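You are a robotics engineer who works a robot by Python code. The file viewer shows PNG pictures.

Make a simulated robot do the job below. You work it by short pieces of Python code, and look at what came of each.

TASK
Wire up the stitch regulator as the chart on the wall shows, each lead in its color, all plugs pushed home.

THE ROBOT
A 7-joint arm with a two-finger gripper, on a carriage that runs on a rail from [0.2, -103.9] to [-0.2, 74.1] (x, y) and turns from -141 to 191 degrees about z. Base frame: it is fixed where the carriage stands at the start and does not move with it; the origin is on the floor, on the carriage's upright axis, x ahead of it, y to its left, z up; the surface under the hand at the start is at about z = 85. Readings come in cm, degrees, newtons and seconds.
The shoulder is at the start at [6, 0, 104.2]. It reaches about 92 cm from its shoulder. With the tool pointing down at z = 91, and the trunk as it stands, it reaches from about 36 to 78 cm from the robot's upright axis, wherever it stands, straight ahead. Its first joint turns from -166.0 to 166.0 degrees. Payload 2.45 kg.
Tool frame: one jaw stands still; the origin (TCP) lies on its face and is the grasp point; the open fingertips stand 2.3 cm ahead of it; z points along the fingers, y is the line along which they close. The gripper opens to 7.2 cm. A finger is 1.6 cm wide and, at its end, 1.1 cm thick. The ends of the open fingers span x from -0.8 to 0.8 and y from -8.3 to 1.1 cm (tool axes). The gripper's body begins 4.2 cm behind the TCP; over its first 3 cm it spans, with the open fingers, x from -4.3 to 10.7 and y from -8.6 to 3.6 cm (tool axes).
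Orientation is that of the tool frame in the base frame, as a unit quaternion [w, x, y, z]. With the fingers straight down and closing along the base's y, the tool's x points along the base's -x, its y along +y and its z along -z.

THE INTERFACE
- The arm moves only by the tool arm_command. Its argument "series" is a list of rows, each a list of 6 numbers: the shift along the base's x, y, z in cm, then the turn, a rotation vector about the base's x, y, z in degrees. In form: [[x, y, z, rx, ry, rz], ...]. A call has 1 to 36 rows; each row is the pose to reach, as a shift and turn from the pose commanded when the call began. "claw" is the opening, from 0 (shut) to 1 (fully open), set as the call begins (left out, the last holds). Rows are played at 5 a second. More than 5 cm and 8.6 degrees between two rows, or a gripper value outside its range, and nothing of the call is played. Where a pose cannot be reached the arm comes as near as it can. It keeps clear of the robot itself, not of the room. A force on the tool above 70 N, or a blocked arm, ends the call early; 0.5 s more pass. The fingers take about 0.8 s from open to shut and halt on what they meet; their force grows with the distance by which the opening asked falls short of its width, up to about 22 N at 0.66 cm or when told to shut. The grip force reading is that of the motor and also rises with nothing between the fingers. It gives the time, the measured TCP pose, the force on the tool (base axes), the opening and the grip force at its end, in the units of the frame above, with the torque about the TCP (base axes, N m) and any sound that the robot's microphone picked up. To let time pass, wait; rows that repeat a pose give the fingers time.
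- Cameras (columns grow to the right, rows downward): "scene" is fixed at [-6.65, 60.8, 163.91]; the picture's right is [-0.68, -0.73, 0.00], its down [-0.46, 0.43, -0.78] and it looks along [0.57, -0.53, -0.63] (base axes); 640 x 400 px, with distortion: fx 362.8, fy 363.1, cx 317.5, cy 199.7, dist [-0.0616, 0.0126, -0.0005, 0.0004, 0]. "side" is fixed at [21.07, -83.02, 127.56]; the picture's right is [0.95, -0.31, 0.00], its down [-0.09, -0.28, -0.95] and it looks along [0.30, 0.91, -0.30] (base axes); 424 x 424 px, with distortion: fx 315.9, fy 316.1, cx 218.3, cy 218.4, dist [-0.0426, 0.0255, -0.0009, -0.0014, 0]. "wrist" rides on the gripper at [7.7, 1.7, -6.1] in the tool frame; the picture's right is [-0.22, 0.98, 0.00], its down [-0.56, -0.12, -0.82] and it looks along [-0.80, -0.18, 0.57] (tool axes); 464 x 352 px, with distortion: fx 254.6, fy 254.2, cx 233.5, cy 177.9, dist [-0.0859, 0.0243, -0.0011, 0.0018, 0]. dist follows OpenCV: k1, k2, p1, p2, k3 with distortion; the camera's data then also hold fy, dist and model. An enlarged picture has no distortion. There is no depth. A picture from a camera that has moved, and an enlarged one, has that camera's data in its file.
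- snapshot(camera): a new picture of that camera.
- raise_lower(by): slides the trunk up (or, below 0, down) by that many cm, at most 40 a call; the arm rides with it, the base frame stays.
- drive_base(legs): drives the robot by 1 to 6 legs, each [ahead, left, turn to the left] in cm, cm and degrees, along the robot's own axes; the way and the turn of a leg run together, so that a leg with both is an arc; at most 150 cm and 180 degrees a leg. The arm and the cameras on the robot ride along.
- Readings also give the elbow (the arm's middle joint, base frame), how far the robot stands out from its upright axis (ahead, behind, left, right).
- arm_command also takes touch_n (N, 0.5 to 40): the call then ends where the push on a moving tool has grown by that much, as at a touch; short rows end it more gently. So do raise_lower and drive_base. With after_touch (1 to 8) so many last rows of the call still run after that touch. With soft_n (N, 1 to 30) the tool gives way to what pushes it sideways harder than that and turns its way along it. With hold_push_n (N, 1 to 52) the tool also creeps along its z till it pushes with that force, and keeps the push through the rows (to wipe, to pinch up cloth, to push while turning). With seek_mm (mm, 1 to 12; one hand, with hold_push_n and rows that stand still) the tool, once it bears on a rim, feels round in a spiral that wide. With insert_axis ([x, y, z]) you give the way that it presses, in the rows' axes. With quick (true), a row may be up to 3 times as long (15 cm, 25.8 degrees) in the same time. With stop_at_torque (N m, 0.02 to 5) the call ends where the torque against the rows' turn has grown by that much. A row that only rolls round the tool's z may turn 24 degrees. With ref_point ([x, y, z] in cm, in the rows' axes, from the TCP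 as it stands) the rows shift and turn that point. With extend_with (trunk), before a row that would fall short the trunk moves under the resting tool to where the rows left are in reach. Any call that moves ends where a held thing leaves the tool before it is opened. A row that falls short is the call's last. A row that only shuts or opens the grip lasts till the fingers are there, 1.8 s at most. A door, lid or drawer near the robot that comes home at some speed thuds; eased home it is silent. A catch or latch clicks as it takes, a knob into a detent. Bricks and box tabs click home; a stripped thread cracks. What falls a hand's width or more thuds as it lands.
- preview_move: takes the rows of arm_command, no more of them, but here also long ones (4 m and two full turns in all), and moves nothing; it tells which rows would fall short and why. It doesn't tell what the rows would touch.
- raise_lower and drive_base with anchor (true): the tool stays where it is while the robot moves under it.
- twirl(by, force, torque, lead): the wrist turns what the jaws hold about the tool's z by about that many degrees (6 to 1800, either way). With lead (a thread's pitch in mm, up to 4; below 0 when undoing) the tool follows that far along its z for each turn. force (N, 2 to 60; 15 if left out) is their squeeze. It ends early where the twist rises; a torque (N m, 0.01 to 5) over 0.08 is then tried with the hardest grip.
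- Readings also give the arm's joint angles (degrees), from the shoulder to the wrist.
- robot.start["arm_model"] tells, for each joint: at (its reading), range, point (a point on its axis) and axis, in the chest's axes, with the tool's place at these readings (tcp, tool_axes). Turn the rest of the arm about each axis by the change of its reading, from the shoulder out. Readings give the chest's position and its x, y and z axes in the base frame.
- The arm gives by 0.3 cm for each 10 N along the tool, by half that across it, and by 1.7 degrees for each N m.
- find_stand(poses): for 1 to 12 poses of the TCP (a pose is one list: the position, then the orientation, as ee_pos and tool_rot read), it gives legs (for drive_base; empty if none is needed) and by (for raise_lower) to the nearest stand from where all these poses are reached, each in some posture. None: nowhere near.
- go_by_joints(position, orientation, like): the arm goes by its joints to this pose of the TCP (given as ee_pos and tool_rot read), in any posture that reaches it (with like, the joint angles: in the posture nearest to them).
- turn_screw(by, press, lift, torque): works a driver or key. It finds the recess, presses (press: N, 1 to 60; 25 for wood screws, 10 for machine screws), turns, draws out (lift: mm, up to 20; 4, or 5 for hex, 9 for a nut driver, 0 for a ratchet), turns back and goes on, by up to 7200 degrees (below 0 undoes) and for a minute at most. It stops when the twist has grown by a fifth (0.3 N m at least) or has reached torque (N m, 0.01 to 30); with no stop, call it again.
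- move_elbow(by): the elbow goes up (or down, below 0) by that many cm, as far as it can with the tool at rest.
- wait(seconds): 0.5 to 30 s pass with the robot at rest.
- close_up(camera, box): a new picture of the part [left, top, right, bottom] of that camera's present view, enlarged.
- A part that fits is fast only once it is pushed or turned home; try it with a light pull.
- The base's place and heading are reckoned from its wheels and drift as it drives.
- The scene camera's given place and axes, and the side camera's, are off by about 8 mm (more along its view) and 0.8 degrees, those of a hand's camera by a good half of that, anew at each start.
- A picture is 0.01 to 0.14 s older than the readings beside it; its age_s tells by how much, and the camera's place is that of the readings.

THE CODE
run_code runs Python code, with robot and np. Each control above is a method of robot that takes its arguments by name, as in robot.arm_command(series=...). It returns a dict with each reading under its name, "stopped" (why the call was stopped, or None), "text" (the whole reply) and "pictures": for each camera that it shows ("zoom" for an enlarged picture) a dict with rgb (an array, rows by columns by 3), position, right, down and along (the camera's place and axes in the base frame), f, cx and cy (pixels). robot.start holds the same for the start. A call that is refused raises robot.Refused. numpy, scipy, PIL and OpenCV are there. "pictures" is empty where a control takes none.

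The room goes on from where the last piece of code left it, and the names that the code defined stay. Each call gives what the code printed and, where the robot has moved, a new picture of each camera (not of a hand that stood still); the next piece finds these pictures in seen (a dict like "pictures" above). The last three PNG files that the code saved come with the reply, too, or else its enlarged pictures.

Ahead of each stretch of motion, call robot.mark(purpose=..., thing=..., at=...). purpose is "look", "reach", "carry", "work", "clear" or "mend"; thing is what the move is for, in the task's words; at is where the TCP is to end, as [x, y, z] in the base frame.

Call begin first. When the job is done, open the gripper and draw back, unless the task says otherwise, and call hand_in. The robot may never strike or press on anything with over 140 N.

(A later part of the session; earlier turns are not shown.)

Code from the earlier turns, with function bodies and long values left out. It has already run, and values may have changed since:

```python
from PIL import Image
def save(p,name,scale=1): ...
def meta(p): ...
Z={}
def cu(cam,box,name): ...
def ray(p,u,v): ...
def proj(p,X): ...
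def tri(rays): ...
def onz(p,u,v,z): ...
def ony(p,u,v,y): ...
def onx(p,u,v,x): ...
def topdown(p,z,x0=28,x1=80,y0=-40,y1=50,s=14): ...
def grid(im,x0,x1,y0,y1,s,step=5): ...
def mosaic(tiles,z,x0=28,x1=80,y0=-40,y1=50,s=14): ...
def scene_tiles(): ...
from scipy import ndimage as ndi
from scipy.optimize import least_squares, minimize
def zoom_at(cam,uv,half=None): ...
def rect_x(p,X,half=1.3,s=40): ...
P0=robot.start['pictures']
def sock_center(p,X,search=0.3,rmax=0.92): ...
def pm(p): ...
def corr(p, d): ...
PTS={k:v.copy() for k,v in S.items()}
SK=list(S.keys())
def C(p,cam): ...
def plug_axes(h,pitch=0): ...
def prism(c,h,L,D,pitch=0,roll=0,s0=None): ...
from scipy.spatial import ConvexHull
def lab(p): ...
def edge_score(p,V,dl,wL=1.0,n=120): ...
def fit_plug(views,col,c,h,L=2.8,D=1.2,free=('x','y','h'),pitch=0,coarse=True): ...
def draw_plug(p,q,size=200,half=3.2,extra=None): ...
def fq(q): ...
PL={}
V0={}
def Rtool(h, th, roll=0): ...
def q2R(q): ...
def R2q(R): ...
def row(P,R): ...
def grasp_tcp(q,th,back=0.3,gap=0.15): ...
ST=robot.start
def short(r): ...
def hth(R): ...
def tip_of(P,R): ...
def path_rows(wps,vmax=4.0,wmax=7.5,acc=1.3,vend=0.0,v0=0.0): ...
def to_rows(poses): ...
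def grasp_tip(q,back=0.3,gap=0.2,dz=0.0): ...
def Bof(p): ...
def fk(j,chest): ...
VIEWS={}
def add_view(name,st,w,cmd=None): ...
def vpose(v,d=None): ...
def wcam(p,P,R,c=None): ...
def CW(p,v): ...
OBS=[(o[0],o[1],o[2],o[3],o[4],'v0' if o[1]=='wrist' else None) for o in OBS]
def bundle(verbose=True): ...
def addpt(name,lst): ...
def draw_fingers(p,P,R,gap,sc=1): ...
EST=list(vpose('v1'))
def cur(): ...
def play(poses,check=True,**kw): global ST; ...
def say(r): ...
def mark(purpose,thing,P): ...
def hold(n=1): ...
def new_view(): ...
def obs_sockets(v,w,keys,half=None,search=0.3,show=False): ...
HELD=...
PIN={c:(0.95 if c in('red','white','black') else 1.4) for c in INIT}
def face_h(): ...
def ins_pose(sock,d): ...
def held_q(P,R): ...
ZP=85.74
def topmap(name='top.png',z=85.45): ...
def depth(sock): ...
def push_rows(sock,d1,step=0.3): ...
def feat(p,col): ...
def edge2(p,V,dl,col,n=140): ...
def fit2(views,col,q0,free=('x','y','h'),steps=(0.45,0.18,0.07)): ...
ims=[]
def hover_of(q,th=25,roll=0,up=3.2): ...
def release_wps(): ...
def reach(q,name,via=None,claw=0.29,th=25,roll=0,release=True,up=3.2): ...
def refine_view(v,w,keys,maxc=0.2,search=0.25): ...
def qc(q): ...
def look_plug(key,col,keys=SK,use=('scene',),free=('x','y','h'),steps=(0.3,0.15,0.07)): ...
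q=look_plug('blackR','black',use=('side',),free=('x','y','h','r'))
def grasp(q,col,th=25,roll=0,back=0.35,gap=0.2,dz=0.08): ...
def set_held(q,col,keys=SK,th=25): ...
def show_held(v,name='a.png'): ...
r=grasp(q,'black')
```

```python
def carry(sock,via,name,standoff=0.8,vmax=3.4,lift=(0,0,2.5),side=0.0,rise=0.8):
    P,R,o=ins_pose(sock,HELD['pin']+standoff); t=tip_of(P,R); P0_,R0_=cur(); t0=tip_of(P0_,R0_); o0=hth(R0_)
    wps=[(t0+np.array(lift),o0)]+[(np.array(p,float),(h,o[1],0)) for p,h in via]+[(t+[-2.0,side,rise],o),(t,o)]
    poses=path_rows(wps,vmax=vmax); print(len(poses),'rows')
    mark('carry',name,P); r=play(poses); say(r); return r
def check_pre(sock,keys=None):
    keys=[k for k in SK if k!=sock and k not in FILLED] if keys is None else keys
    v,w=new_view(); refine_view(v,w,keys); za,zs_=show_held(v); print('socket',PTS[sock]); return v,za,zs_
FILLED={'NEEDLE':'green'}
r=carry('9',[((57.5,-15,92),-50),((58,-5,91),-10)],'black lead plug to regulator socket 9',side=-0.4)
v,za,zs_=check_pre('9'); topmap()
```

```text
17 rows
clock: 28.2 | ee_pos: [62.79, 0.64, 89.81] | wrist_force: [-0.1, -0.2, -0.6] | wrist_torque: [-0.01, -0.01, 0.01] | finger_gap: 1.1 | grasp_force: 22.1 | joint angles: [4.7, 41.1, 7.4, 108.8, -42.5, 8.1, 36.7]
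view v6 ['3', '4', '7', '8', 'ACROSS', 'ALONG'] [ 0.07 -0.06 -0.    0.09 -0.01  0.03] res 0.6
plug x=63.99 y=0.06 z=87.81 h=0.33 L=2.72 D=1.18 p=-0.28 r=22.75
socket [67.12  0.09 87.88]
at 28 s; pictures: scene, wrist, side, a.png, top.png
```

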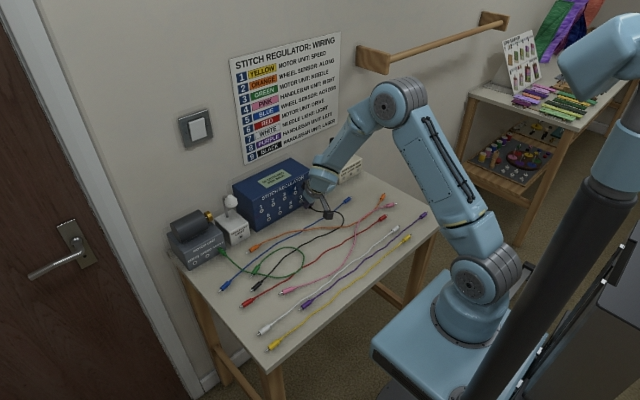

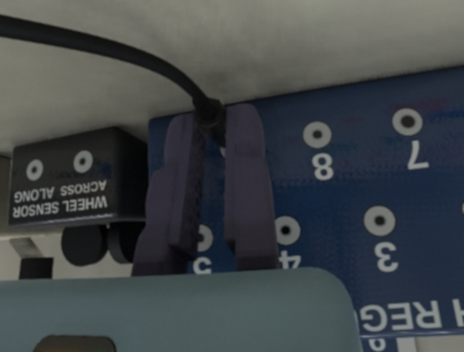

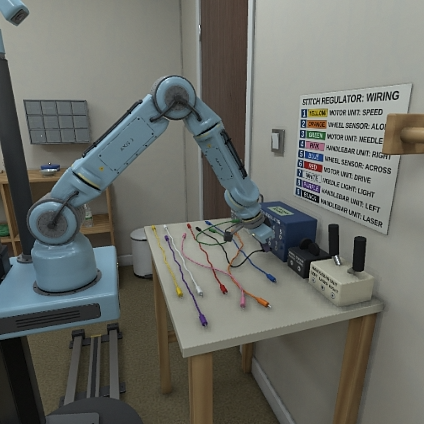

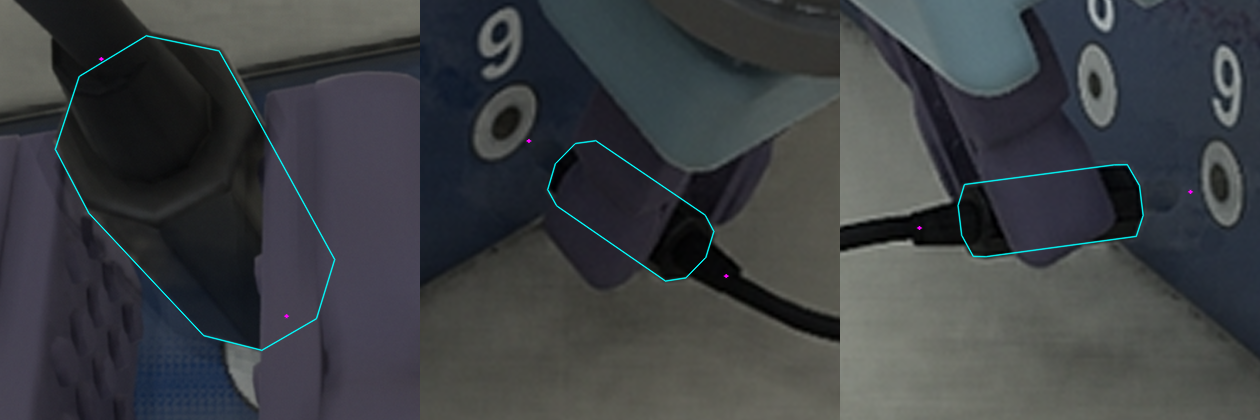

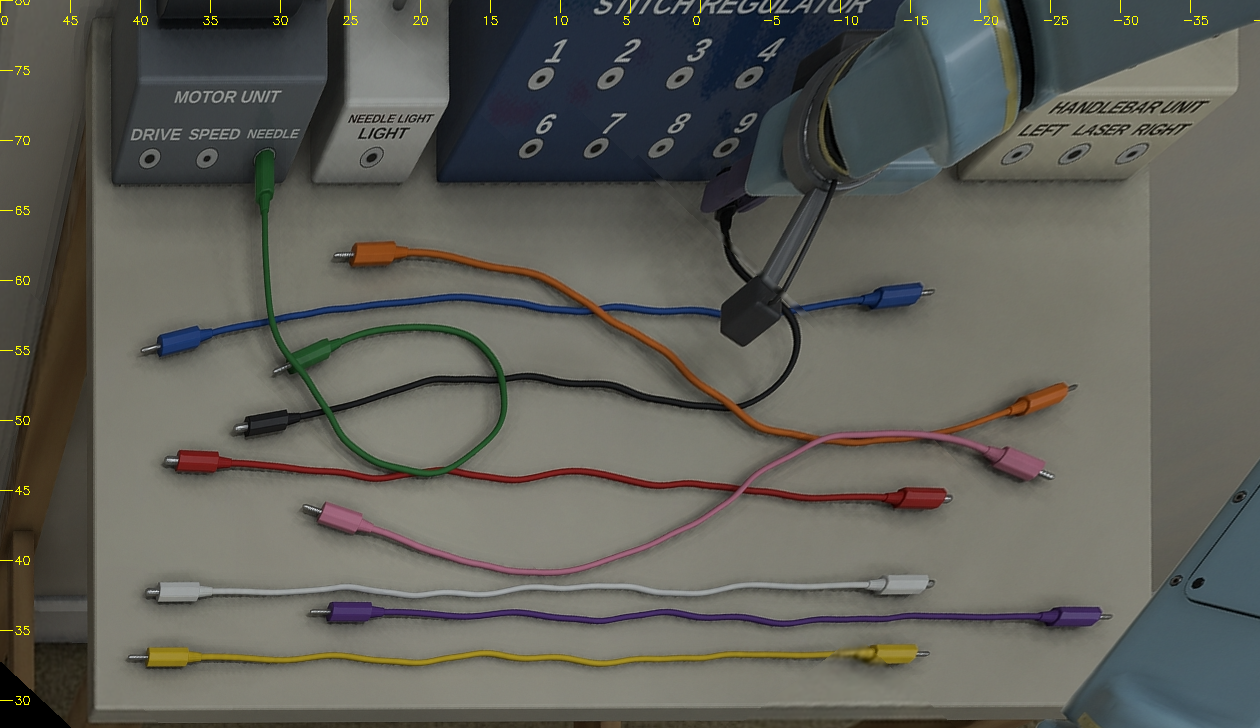

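```python
def insert(sock,name,over=0.35,touch=16,pull=0.15):
    poses=push_rows(sock,-over)
    mark('work','push '+name+' home',ins_pose(sock,0)[0])
    r=play(poses+poses[-1:],touch_n=touch); say(r)
    ok=(not r['stopped']) and 'snap' in r['text']
    if not ok: print('depth',depth(sock)); return False
    EST[0],EST[1]=poses[-1]
    mark('work','light pull on '+name,ins_pose(sock,pull)[0])
    ps=[ins_pose(sock,d)[:2] for d in (-0.1,pull,pull,pull)]
    r=play(ps,check=False); say(r); FILLED[sock]=HELD['col']; return True
ok=insert('9','black lead plug in socket 9')
save(zoom_at('side',proj(C(P0['side'],'side'),PTS['9'])),'a.png',1.5)
```

```text
clock: 29.9 | ee_pos: [64.63, 0.46, 89.91] | wrist_force: [-8.7, -0.7, 0.2] | wrist_torque: [-0.01, 0.2, -0.05] | finger_gap: 1.1 | grasp_force: 22.0 | joint angles: [7.0, 42.9, 11.0, 104.8, -47.0, 12.5, 37.7] | heard: snap
clock: 30.8 | ee_pos: [64.62, 0.45, 89.89] | wrist_force: [5.8, -1.2, -2.6] | mean force: [5.07, -0.76, -2.79] | wrist_torque: [-0.02, -0.01, 0.05] | finger_gap: 1.1 | grasp_force: 22.3 | joint angles: [6.3, 42.6, 9.9, 105.4, -46.9, 10.9, 38.6]
at 31 s; pictures: scene, wrist, side, a.png
```

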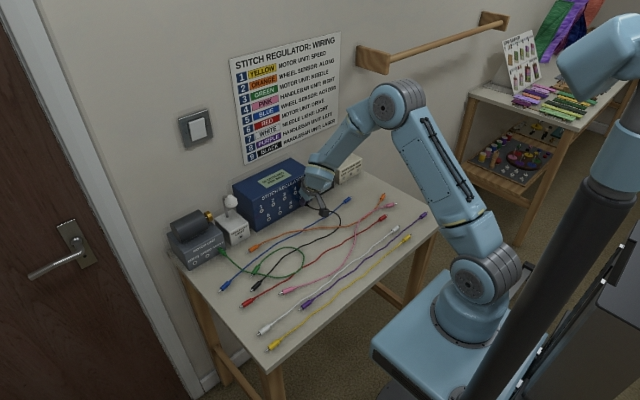

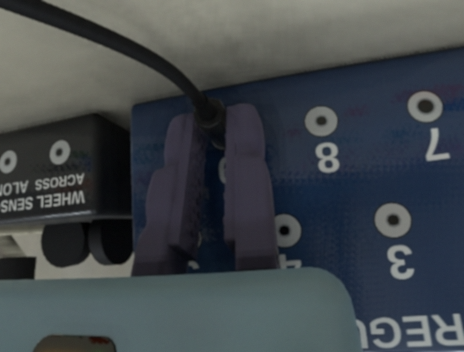

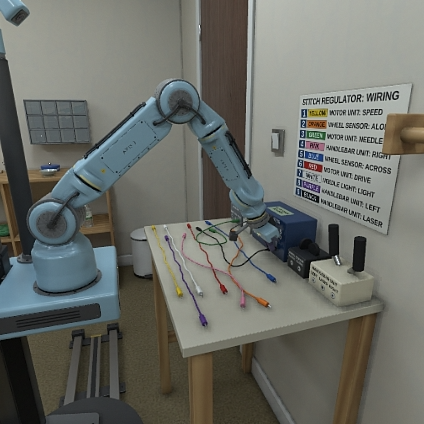

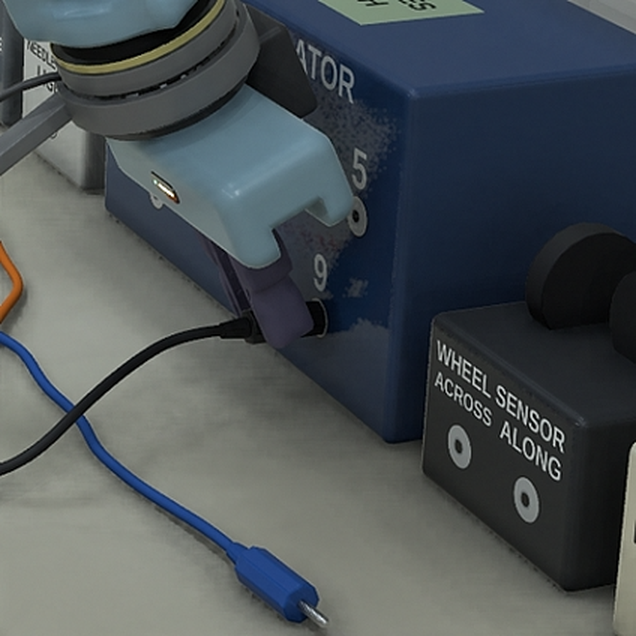

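```python
def insert(sock,name,over=0.35,touch=16,pull_n=3.0):
    poses=push_rows(sock,-over)
    mark('work','push '+name+' home',ins_pose(sock,0)[0])
    r=play(poses+poses[-1:],touch_n=touch); say(r)
    ok=(not r['stopped']) and 'snap' in r['text']
    if not ok: print('depth',depth(sock)); return False
    EST[0],EST[1]=poses[-1]; d=-over+(-r['wrist_force'][0]+pull_n)/29
    mark('work','light pull on '+name,ins_pose(sock,d)[0])
    ps=[ins_pose(sock,x)[:2] for x in (d-0.2,d,d,d)]
    r=play(ps,check=False); say(r); FILLED[sock]=HELD['col']; return True
def scene_fit(key,col,guess=None,cams=('scene',),free=('x','y','h')):
    q0=PL[key] if guess is None else dict(x=guess[0],y=guess[1],z=ZP,h=guess[2])
    vs=[C(zoom_at(cm,proj(C(P0[cm],cm),qc(q0))),cm) for cm in ('scene','side')]
    q=fit2([p for p,cm in zip(vs,('scene','side')) if cm in cams],col,q0,free=free); print(key,fq(q)); PL[key]=q
    Image.fromarray(np.hstack([draw_plug(p,q,400,5) for p in vs])).save('b.png'); return q
q=scene_fit('blueR','blue',cams=('side',))
r=reach(PL['blueR'],'blue lead plug',via=[((60,-4,94),(-35,25,0))])
q=look_plug('blueR','blue',keys=[k for k in SK if k not in FILLED],use=('side',),free=('x','y','h','r'))
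```

```text
blueR L=2.72 D=1.19 p=0.00 r=0.00 z=85.74 x=58.63 y=-13.62 h=-83.48 score=0.56
18 rows
clock: 35.5 | ee_pos: [59.12, -10.81, 90.74] | wrist_force: [-0.7, -0.3, -0.5] | wrist_torque: [0.0, -0.01, 0.01] | finger_gap: 2.05 | grasp_force: 0.0 | joint angles: [-10.1, 44.5, -19.7, 101.8, -30.2, 37.7, 87.0]
view v7 ['ACROSS', 'ALONG', 'LEFT', 'LASER', 'RIGHT'] [-0.01 -0.05  0.02 -0.04 -0.    0.07] res 0.9
old L=2.72 D=1.19 p=0.00 r=0.00 z=85.74 x=58.63 y=-13.62 h=-83.48 score=0.56
new L=2.72 D=1.19 p=0.00 r=22.23 z=85.74 x=58.64 y=-13.60 h=-84.29 score=0.58
at 35 s; pictures: scene, wrist, side, b.png, a.png
```

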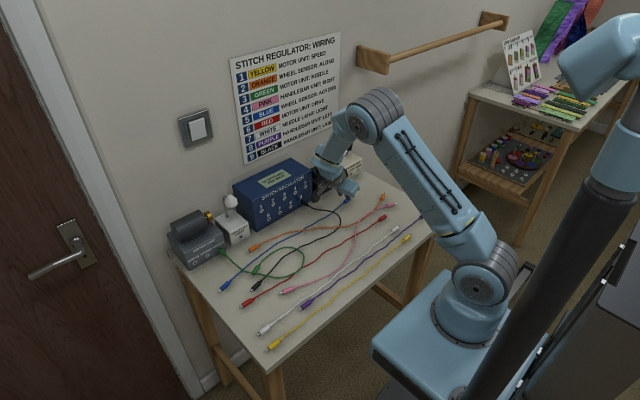

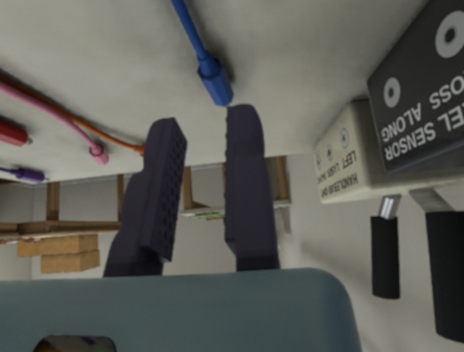

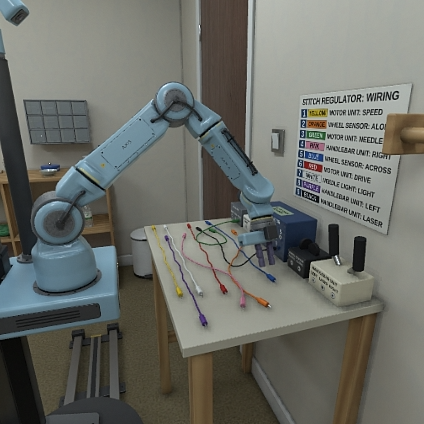

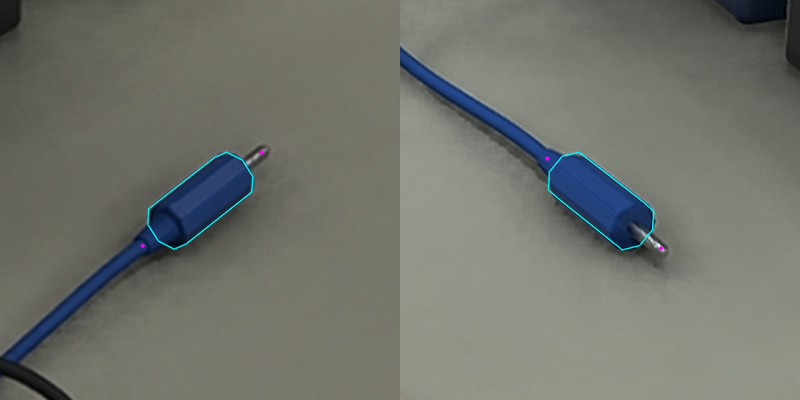

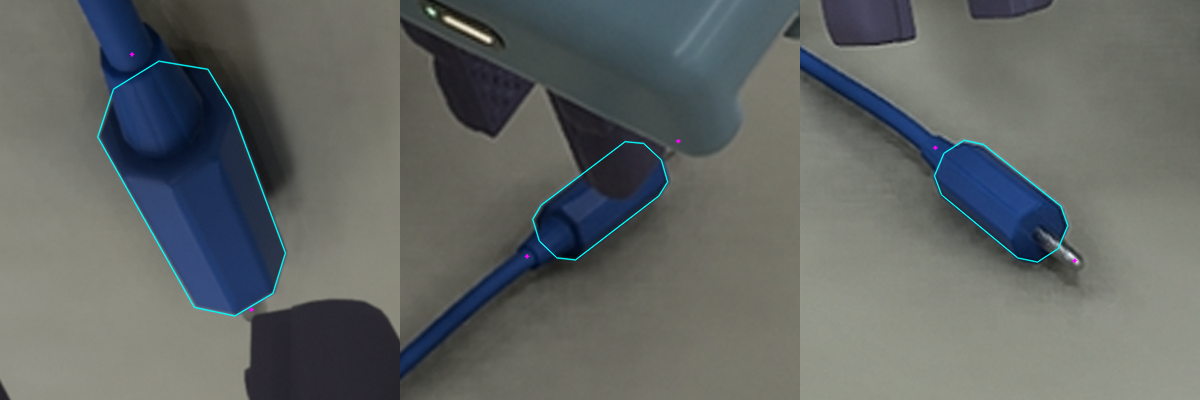

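```python
FREE=lambda:[k for k in SK if k not in FILLED]
r=grasp(q,'blue',dz=-0.01)
if not r['stopped'] and 0.95<r['finger_gap']<1.3:
    set_held(q,'blue',FREE())
    r=carry('ACROSS',[((59.5,-12,88.8),-40)],'blue lead plug to WHEEL SENSOR: ACROSS',lift=(0,0,1.5),side=-0.3,rise=0.6)
    v,za,zs_=check_pre('ACROSS')
```

```text
clock: 37.3 | ee_pos: [59.29, -12.3, 87.64] | wrist_force: [0.5, 0.4, -0.1] | wrist_torque: [-0.01, -0.01, -0.01] | finger_gap: 2.05 | grasp_force: 0.0 | joint angles: [-8.5, 48.3, -19.9, 100.8, -29.0, 34.4, 88.5]
clock: 38.5 | ee_pos: [59.29, -12.29, 87.65] | wrist_force: [0.3, 0.0, -0.4] | mean force: [-0.09, 0.1, 0.08] | wrist_torque: [0.01, -0.02, 0.0] | finger_gap: 1.11 | grasp_force: 22.0 | joint angles: [-8.5, 48.3, -19.9, 100.8, -29.0, 34.3, 88.5]
view v8 ['ALONG', 'LEFT', 'LASER', 'RIGHT'] [ 0.05 -0.    0.02 -0.01 -0.01  0.03] res 0.5
held [-0.29 -0.53  2.29] [-0.91 -0.    0.42]
plug x=58.88 y=-13.58 z=85.74 h=-84.30 L=2.72 D=1.18 p=0.00 r=22.23
16 rows
clock: 42.0 | ee_pos: [62.18, -9.43, 89.04] | wrist_force: [0.8, -0.4, 0.1] | wrist_torque: [0.03, -0.01, -0.03] | finger_gap: 1.11 | grasp_force: 22.7 | joint angles: [23.5, 43.4, 17.6, 108.2, -54.9, 9.4, 35.0]
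view v9 ['5', 'LEFT', 'LASER'] [ 0.04  0.06  0.02  0.07 -0.01  0.04] res 0.4
plug x=63.47 y=-9.76 z=87.17 h=0.35 L=2.72 D=1.18 p=0.03 r=22.23
socket [67.17 -9.66 87.26]
at 42 s; pictures: scene, wrist, side, a.png
```

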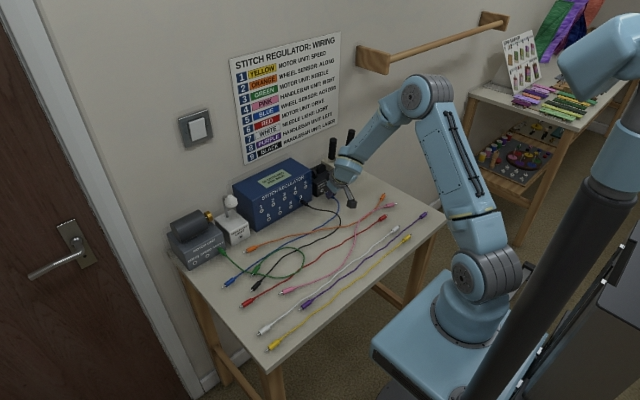

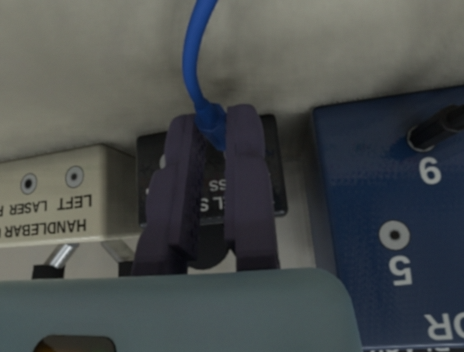

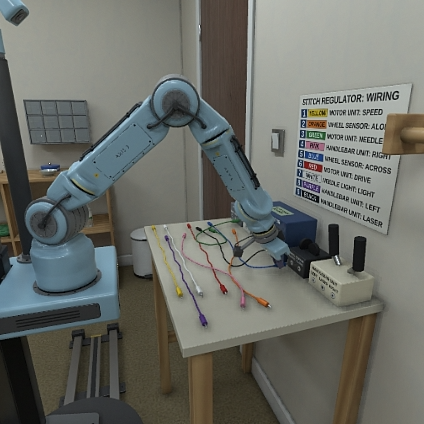

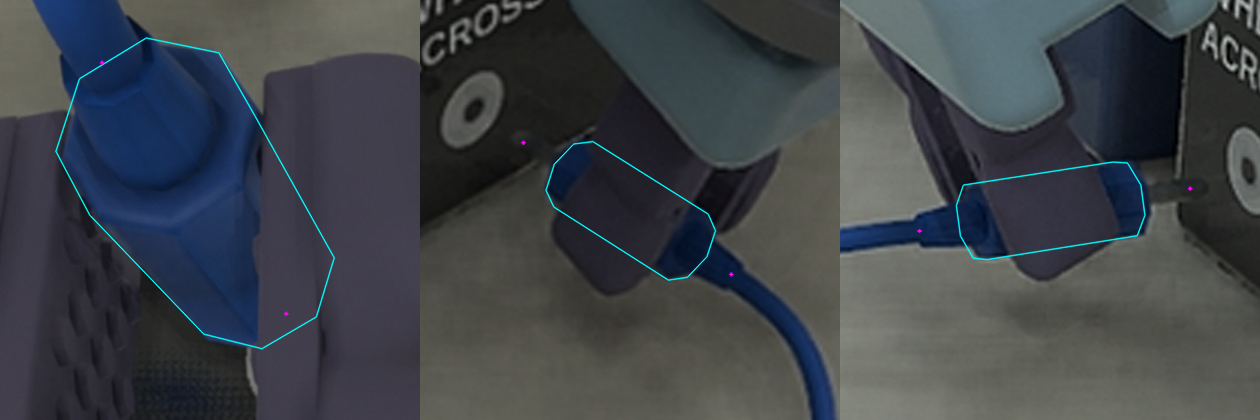

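```python
ok=insert('ACROSS','blue lead plug in WHEEL SENSOR: ACROSS')
topmap()
```

```text
clock: 44.7 | ee_pos: [64.53, -9.23, 89.2] | wrist_force: [-4.3, 0.7, 2.2] | wrist_torque: [0.0, 0.02, 0.03] | finger_gap: 1.11 | grasp_force: 21.8 | joint angles: [25.8, 46.2, 22.7, 103.0, -56.1, 16.0, 31.6] | heard: snap | stopped in row 10: the force on the tool changed by as much as was asked; the commanded pose now lies on the row's line, as far along as the tool got
depth 0.07223755798383391
at 45 s; pictures: scene, wrist, side, top.png
```

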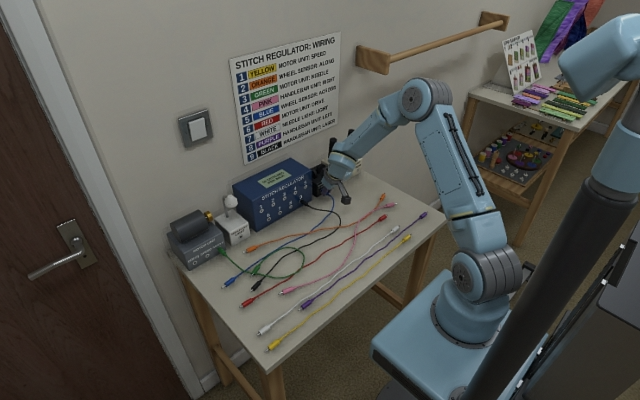

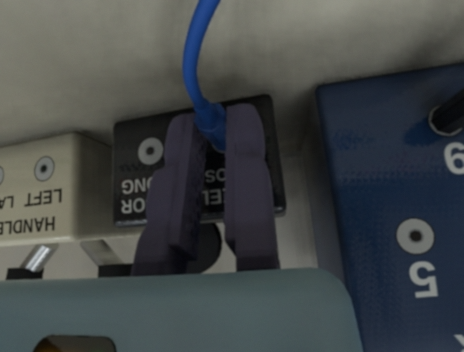

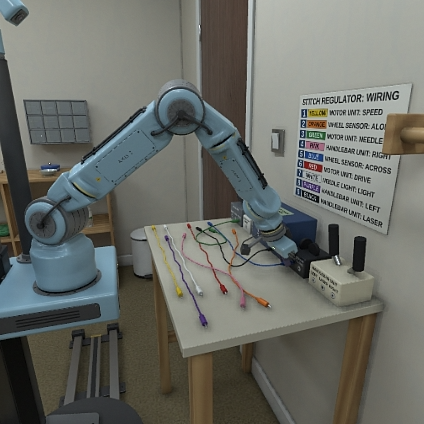

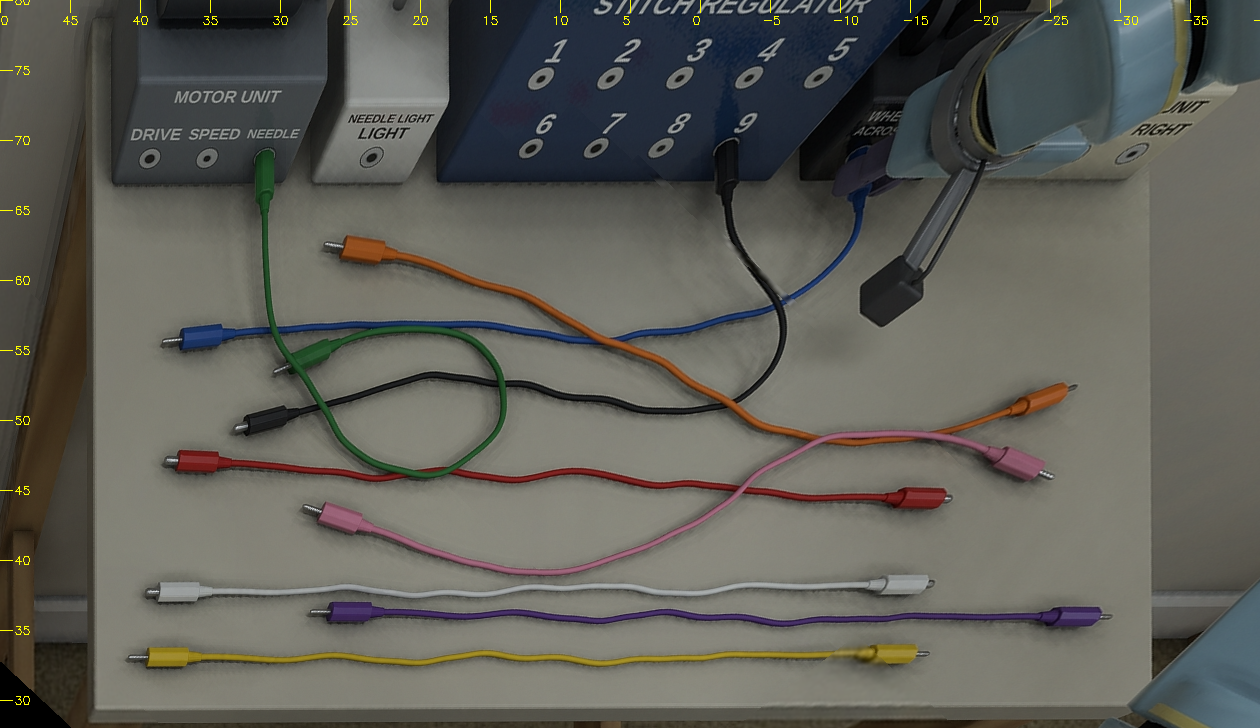

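```python
def light_pull(sock,name,pull_n=3.0):
    P,R=cur(); n=plug_axes(face_h())[0]; d=(-ST['wrist_force'][0]+pull_n)/29
    mark('work','light pull on '+name,P-n*d)
    r=play([(P-n*x,R) for x in (d*0.6,d,d,d)],check=False); say(r); FILLED[sock]=HELD['col']
def insert(sock,name,over=0.35,touch=22):
    poses=push_rows(sock,-over)
    mark('work','push '+name+' home',ins_pose(sock,0)[0])
    r=play(poses+poses[-1:],touch_n=touch); say(r)
    if 'snap' not in r['text']: print('NO SNAP; depth',depth(sock)); return False
    light_pull(sock,name); return True
light_pull('ACROSS','blue lead plug in WHEEL SENSOR: ACROSS')
T=lambda a,u,b,w_:tri([ray(C(Z[a],'scene'),*u),ray(C(Z[b],'side'),*w_)])
print('lamp top',T('s2',(36,187),'d1',(181,30)),'lamp rim',T('s2',(38,231),'d1',(181,70)))
print('light box TL',T('s1',(391,167),'d1',(131,181)),'TR',T('s1',(505,104),'d1',(163,207)))
print('reg TL',T('s2',(165,215),'d1',(191,113)),'TR',T('s2',(523,33),'d1',(392,233)))
print('motor TR',T('s1',(350,163),'d1',(118,150)))
q=scene_fit('orangeL','orange',(62,23.8,83))
```

```text
clock: 45.6 | ee_pos: [64.52, -9.23, 89.17] | wrist_force: [6.0, -0.8, 1.7] | mean force: [4.85, -1.24, 1.66] | wrist_torque: [-0.04, -0.17, 0.01] | finger_gap: 1.11 | grasp_force: 22.0 | joint angles: [25.3, 45.8, 21.8, 103.5, -56.2, 14.7, 32.6]
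lamp top (array([ 68.92,  24.17, 101.63]), [0.0, 0.0]) lamp rim (array([69.11, 24.4 , 98.99]), [0.01, 0.01])
light box TL (array([67.22, 27.67, 90.85]), [0.08, 0.08]) TR (array([66.77, 21.16, 91.18]), [0.03, 0.03])
reg TL (array([67.24, 18.55, 97.86]), [0.01, 0.01]) TR (array([67.35, -5.08, 97.77]), [0.08, 0.08])
motor TR (array([67.13, 29.71, 92.44]), [0.03, 0.03])
orangeL L=2.72 D=1.19 p=0.00 r=0.00 z=85.74 x=61.98 y=24.25 h=81.33 score=0.42
at 46 s; pictures: scene, wrist, side, b.png
```

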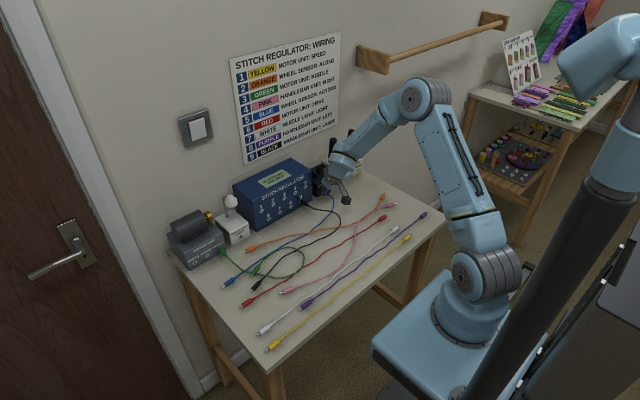

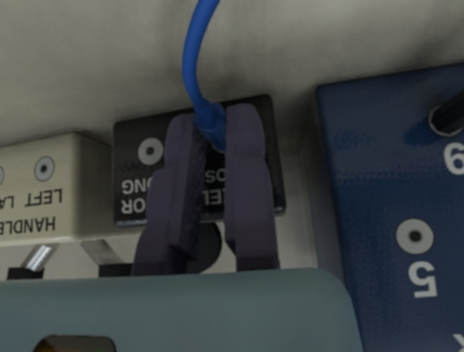

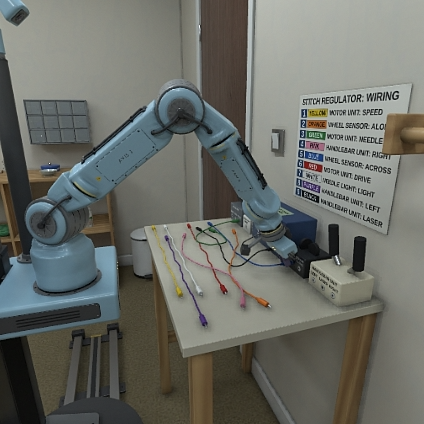

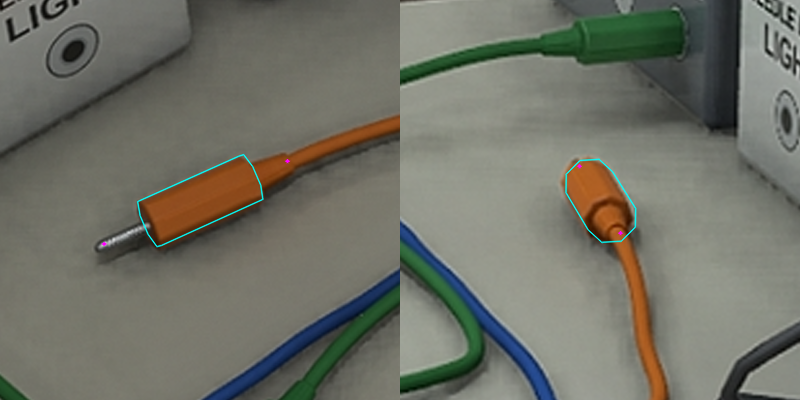

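```python
q=scene_fit('orangeR','orange',cams=('scene','side'))
r=reach(PL['orangeR'],'orange lead plug',via=[((57,-14,94),(-35,25,0))])
q=look_plug('orangeR','orange',keys=FREE(),use=('side',),free=('x','y','h','r'))
```

```text
orangeR L=2.72 D=1.19 p=0.00 r=0.00 z=85.74 x=51.25 y=-23.95 h=-69.81 score=0.54
16 rows
clock: 49.9 | ee_pos: [50.98, -21.17, 90.6] | wrist_force: [0.9, -0.2, -0.1] | wrist_torque: [-0.01, -0.02, -0.01] | finger_gap: 2.05 | grasp_force: 0.1 | joint angles: [5.8, 37.4, -16.4, 117.9, -46.1, 16.0, 88.3]
view v10 ['RIGHT'] [ 0.02 -0.01  0.09 -0.02 -0.05 -0.  ] res 0.3
old L=2.72 D=1.19 p=0.00 r=0.00 z=85.74 x=51.25 y=-23.95 h=-69.81 score=0.54
new L=2.72 D=1.19 p=0.00 r=25.93 z=85.74 x=51.24 y=-23.94 h=-69.61 score=0.68
at 50 s; pictures: scene, wrist, side, b.png, a.png
```

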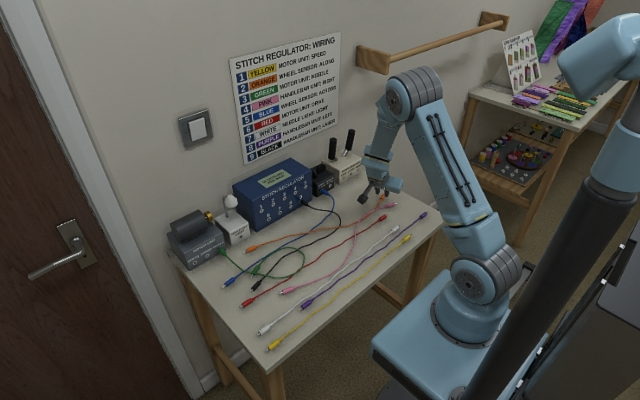

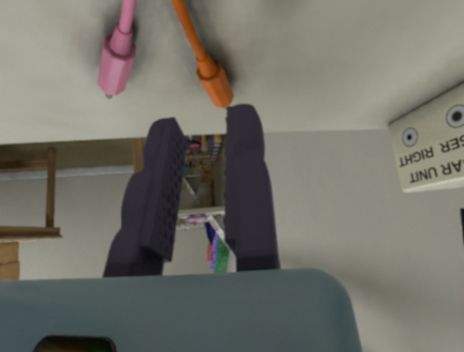

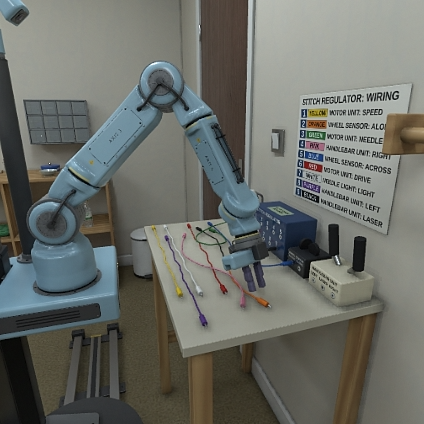

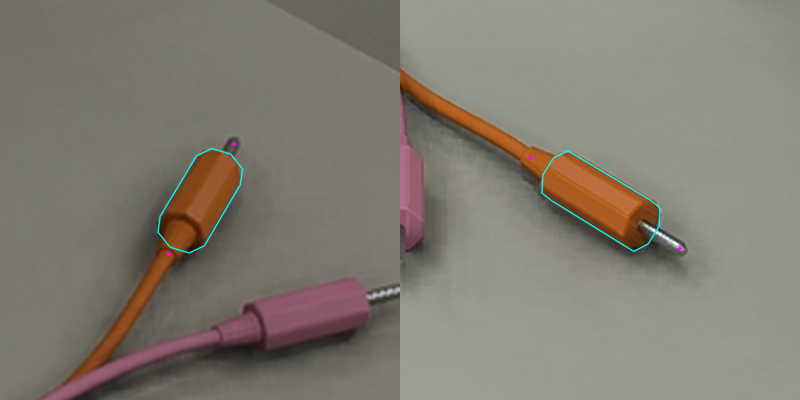

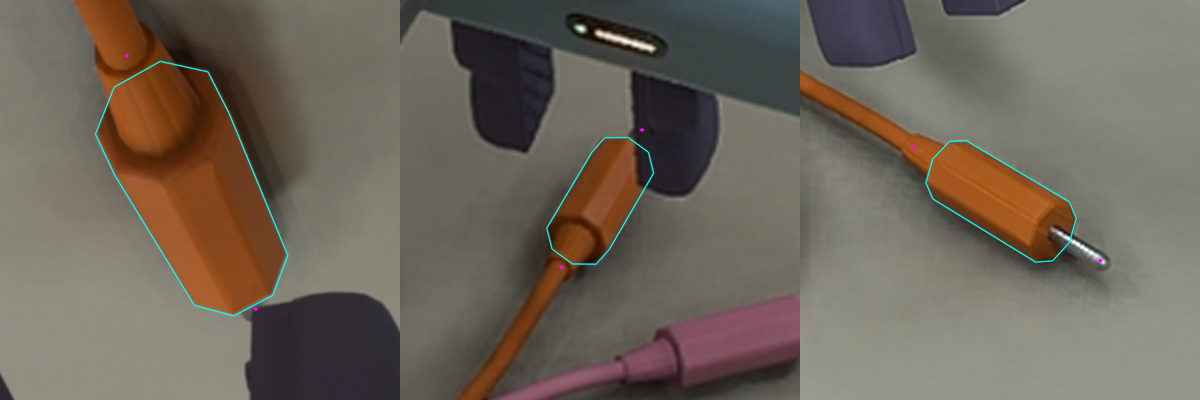

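```python
r=grasp(q,'orange',dz=-0.01)
if not r['stopped'] and 0.95<r['finger_gap']<1.3:
    set_held(q,'orange',FREE())
    t0=tip_of(*cur()); o0=hth(cur()[1])
    poses=path_rows([(t0+[-0.2,-0.8,1.8],o0),((45,-32.5,89),(-78,25,0))],vmax=2.2)
    mark('carry','orange lead, drawn clear of the boxes',poses[-1][0]); r=play(poses); say(r); topmap()
```

```text
clock: 52.0 | ee_pos: [51.68, -22.52, 87.51] | wrist_force: [-0.2, -0.7, 1.8] | wrist_torque: [-0.06, -0.01, -0.02] | finger_gap: 2.05 | grasp_force: 0.1 | joint angles: [4.7, 42.9, -19.8, 116.1, -45.8, 10.9, 91.2]
clock: 52.8 | ee_pos: [51.68, -22.52, 87.51] | wrist_force: [0.4, -0.1, 4.1] | mean force: [-0.18, -0.55, 3.04] | wrist_torque: [0.0, 0.01, -0.04] | finger_gap: 1.15 | grasp_force: 21.4 | joint angles: [4.6, 42.9, -19.9, 116.1, -45.8, 10.8, 91.3]
view v11 ['RIGHT'] [ 0.01  0.    0.02 -0.   -0.01  0.  ] res 0.1
held [-0.3  -0.55  2.14] [-0.9  -0.    0.43]
plug x=51.51 y=-23.84 z=85.74 h=-69.88 L=2.72 D=1.18 p=-0.00 r=25.93
clock: 54.8 | ee_pos: [45.04, -31.6, 90.77] | wrist_force: [0.0, -0.7, 0.2] | wrist_torque: [0.0, -0.03, 0.01] | finger_gap: 1.15 | grasp_force: 22.2 | joint angles: [20.3, 37.1, -16.4, 118.4, -48.5, 12.7, 85.8]
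at 55 s; pictures: scene, wrist, side, a.png, top.png
```

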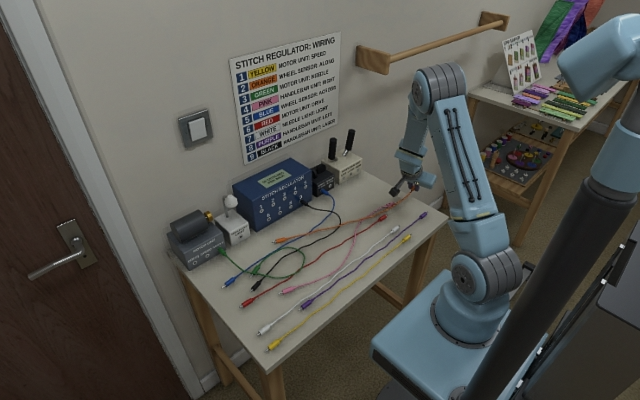

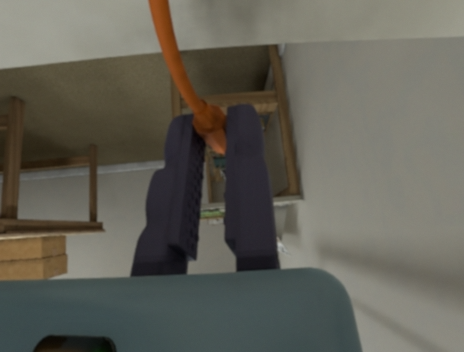

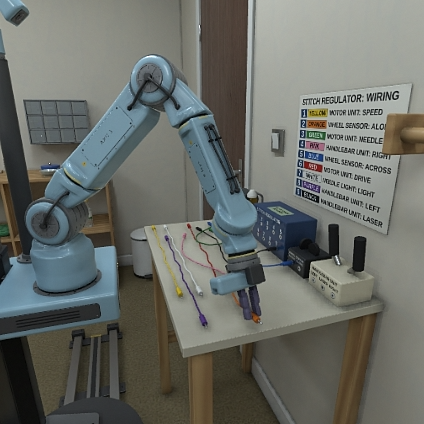

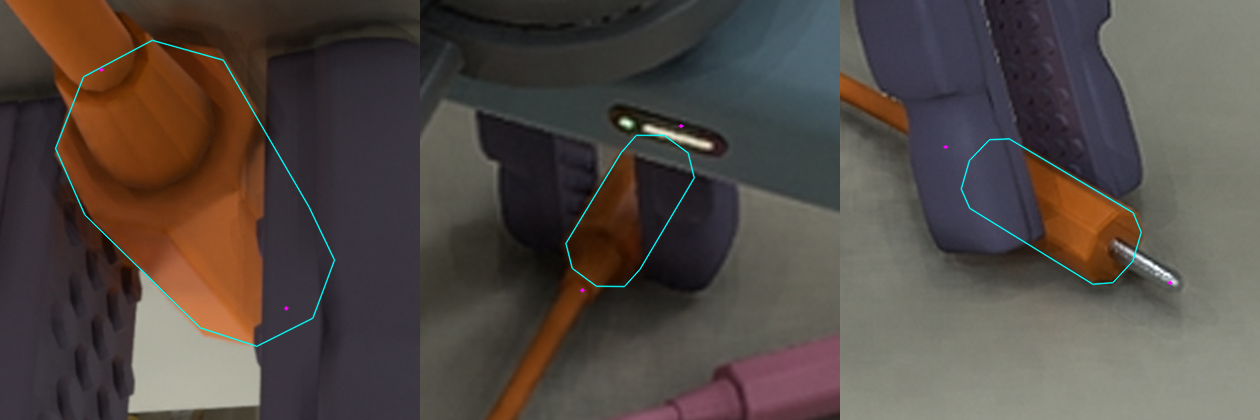

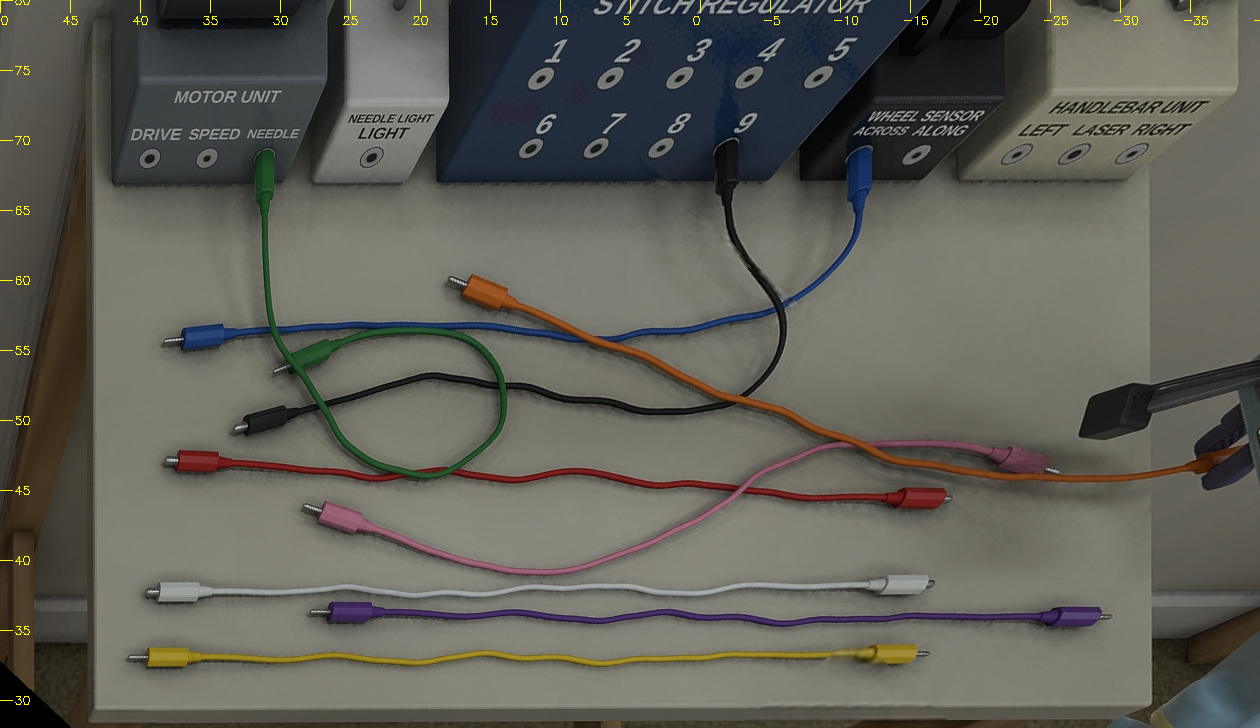

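```python
r=carry('ALONG',[((55,-26,92),-50),((59,-17,90),-10)],'orange lead plug to WHEEL SENSOR: ALONG',lift=(2.5,0.8,1.2),side=-0.4,rise=0.7)
v,za,zs_=check_pre('ALONG'); topmap()
```

```text
16 rows
clock: 58.5 | ee_pos: [62.47, -13.29, 88.87] | wrist_force: [-0.2, 0.5, 0.3] | wrist_torque: [0.01, 0.01, 0.04] | finger_gap: 1.12 | grasp_force: 21.7 | joint angles: [31.5, 45.5, 23.3, 106.0, -58.7, 12.3, 31.4]
view v12 ['LEFT', 'LASER', 'RIGHT'] [ 0.02  0.04 -0.    0.03 -0.    0.  ] res 0.4
plug x=63.64 y=-13.70 z=87.10 h=0.33 L=2.72 D=1.18 p=-0.08 r=25.93
socket [ 67.19 -13.66  87.26]
at 58 s; pictures: scene, wrist, side, a.png, top.png
```

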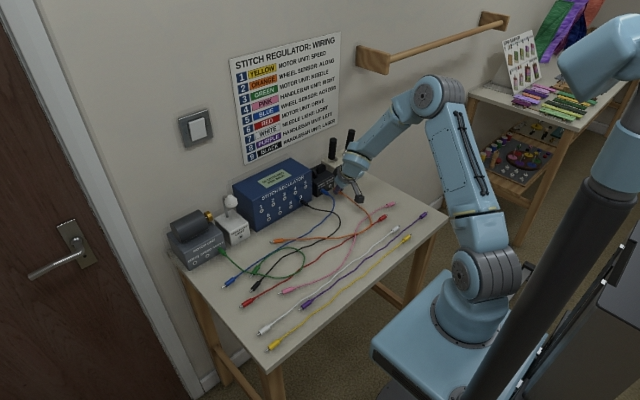

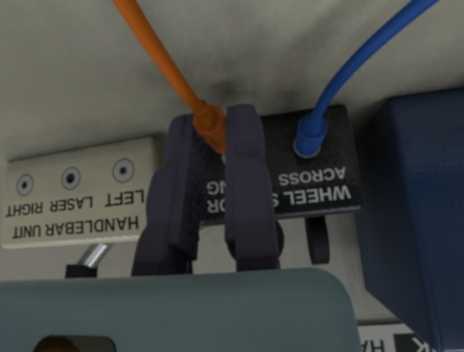

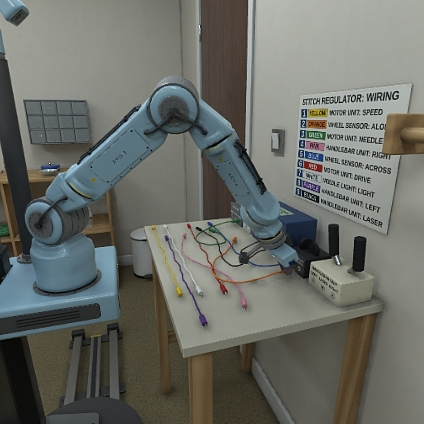

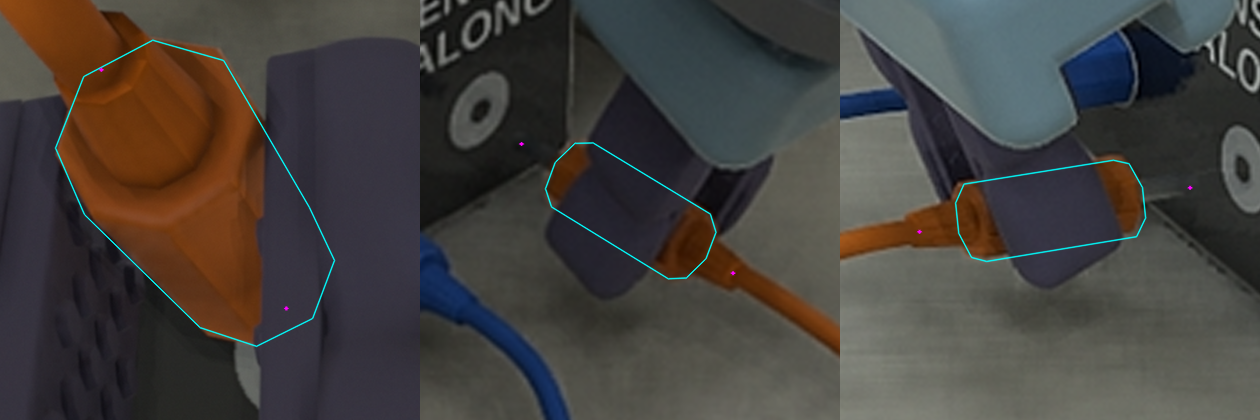

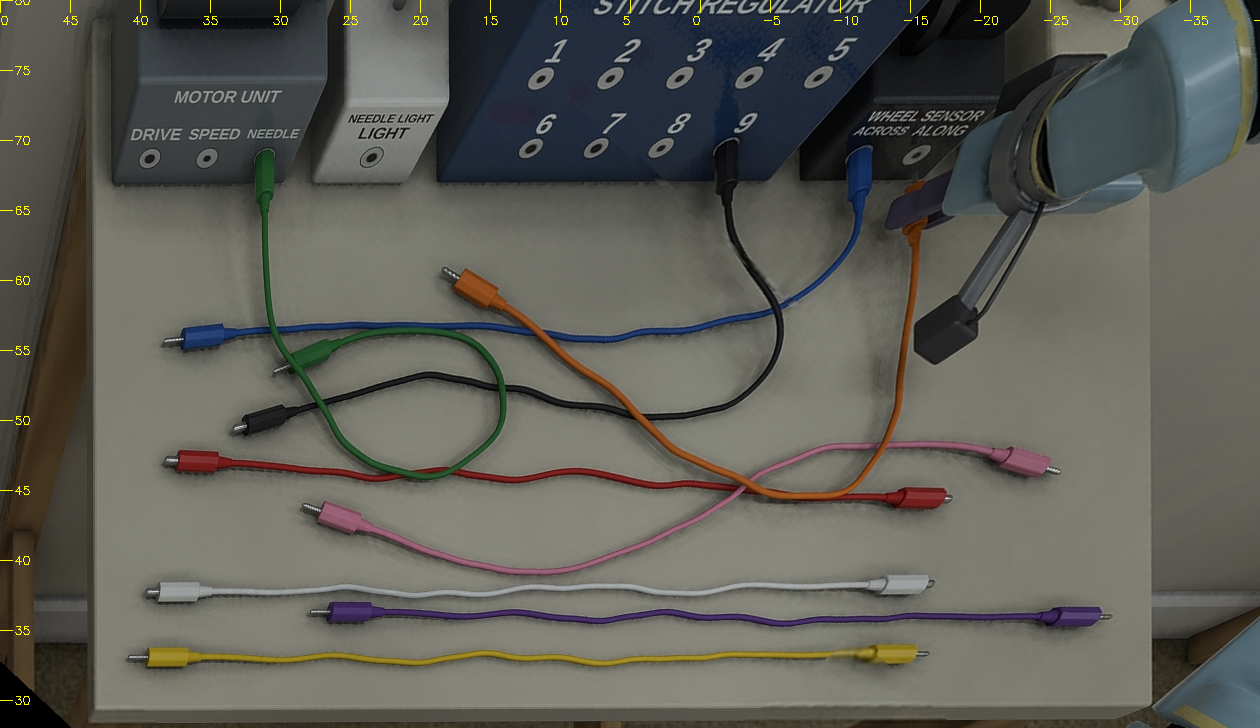

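```python
HELD['c']=HELD['c']+cur()[1].T@np.array([0,0,0.04])
ok=insert('ALONG','orange lead plug in WHEEL SENSOR: ALONG')
```

```text
clock: 60.5 | ee_pos: [64.61, -13.14, 89.1] | wrist_force: [-9.0, 0.9, -2.9] | wrist_torque: [0.03, 0.22, -0.02] | finger_gap: 1.12 | grasp_force: 21.8 | joint angles: [34.4, 48.7, 29.4, 101.1, -61.4, 19.2, 29.0] | heard: snap
clock: 61.3 | ee_pos: [64.61, -13.14, 89.07] | wrist_force: [-0.4, -0.4, -2.9] | mean force: [-0.86, -0.75, -3.02] | wrist_torque: [0.04, 0.08, -0.01] | finger_gap: 1.12 | grasp_force: 22.3 | joint angles: [34.0, 48.5, 28.7, 101.5, -61.6, 18.1, 29.8]
at 61 s; pictures: scene, wrist, side
```

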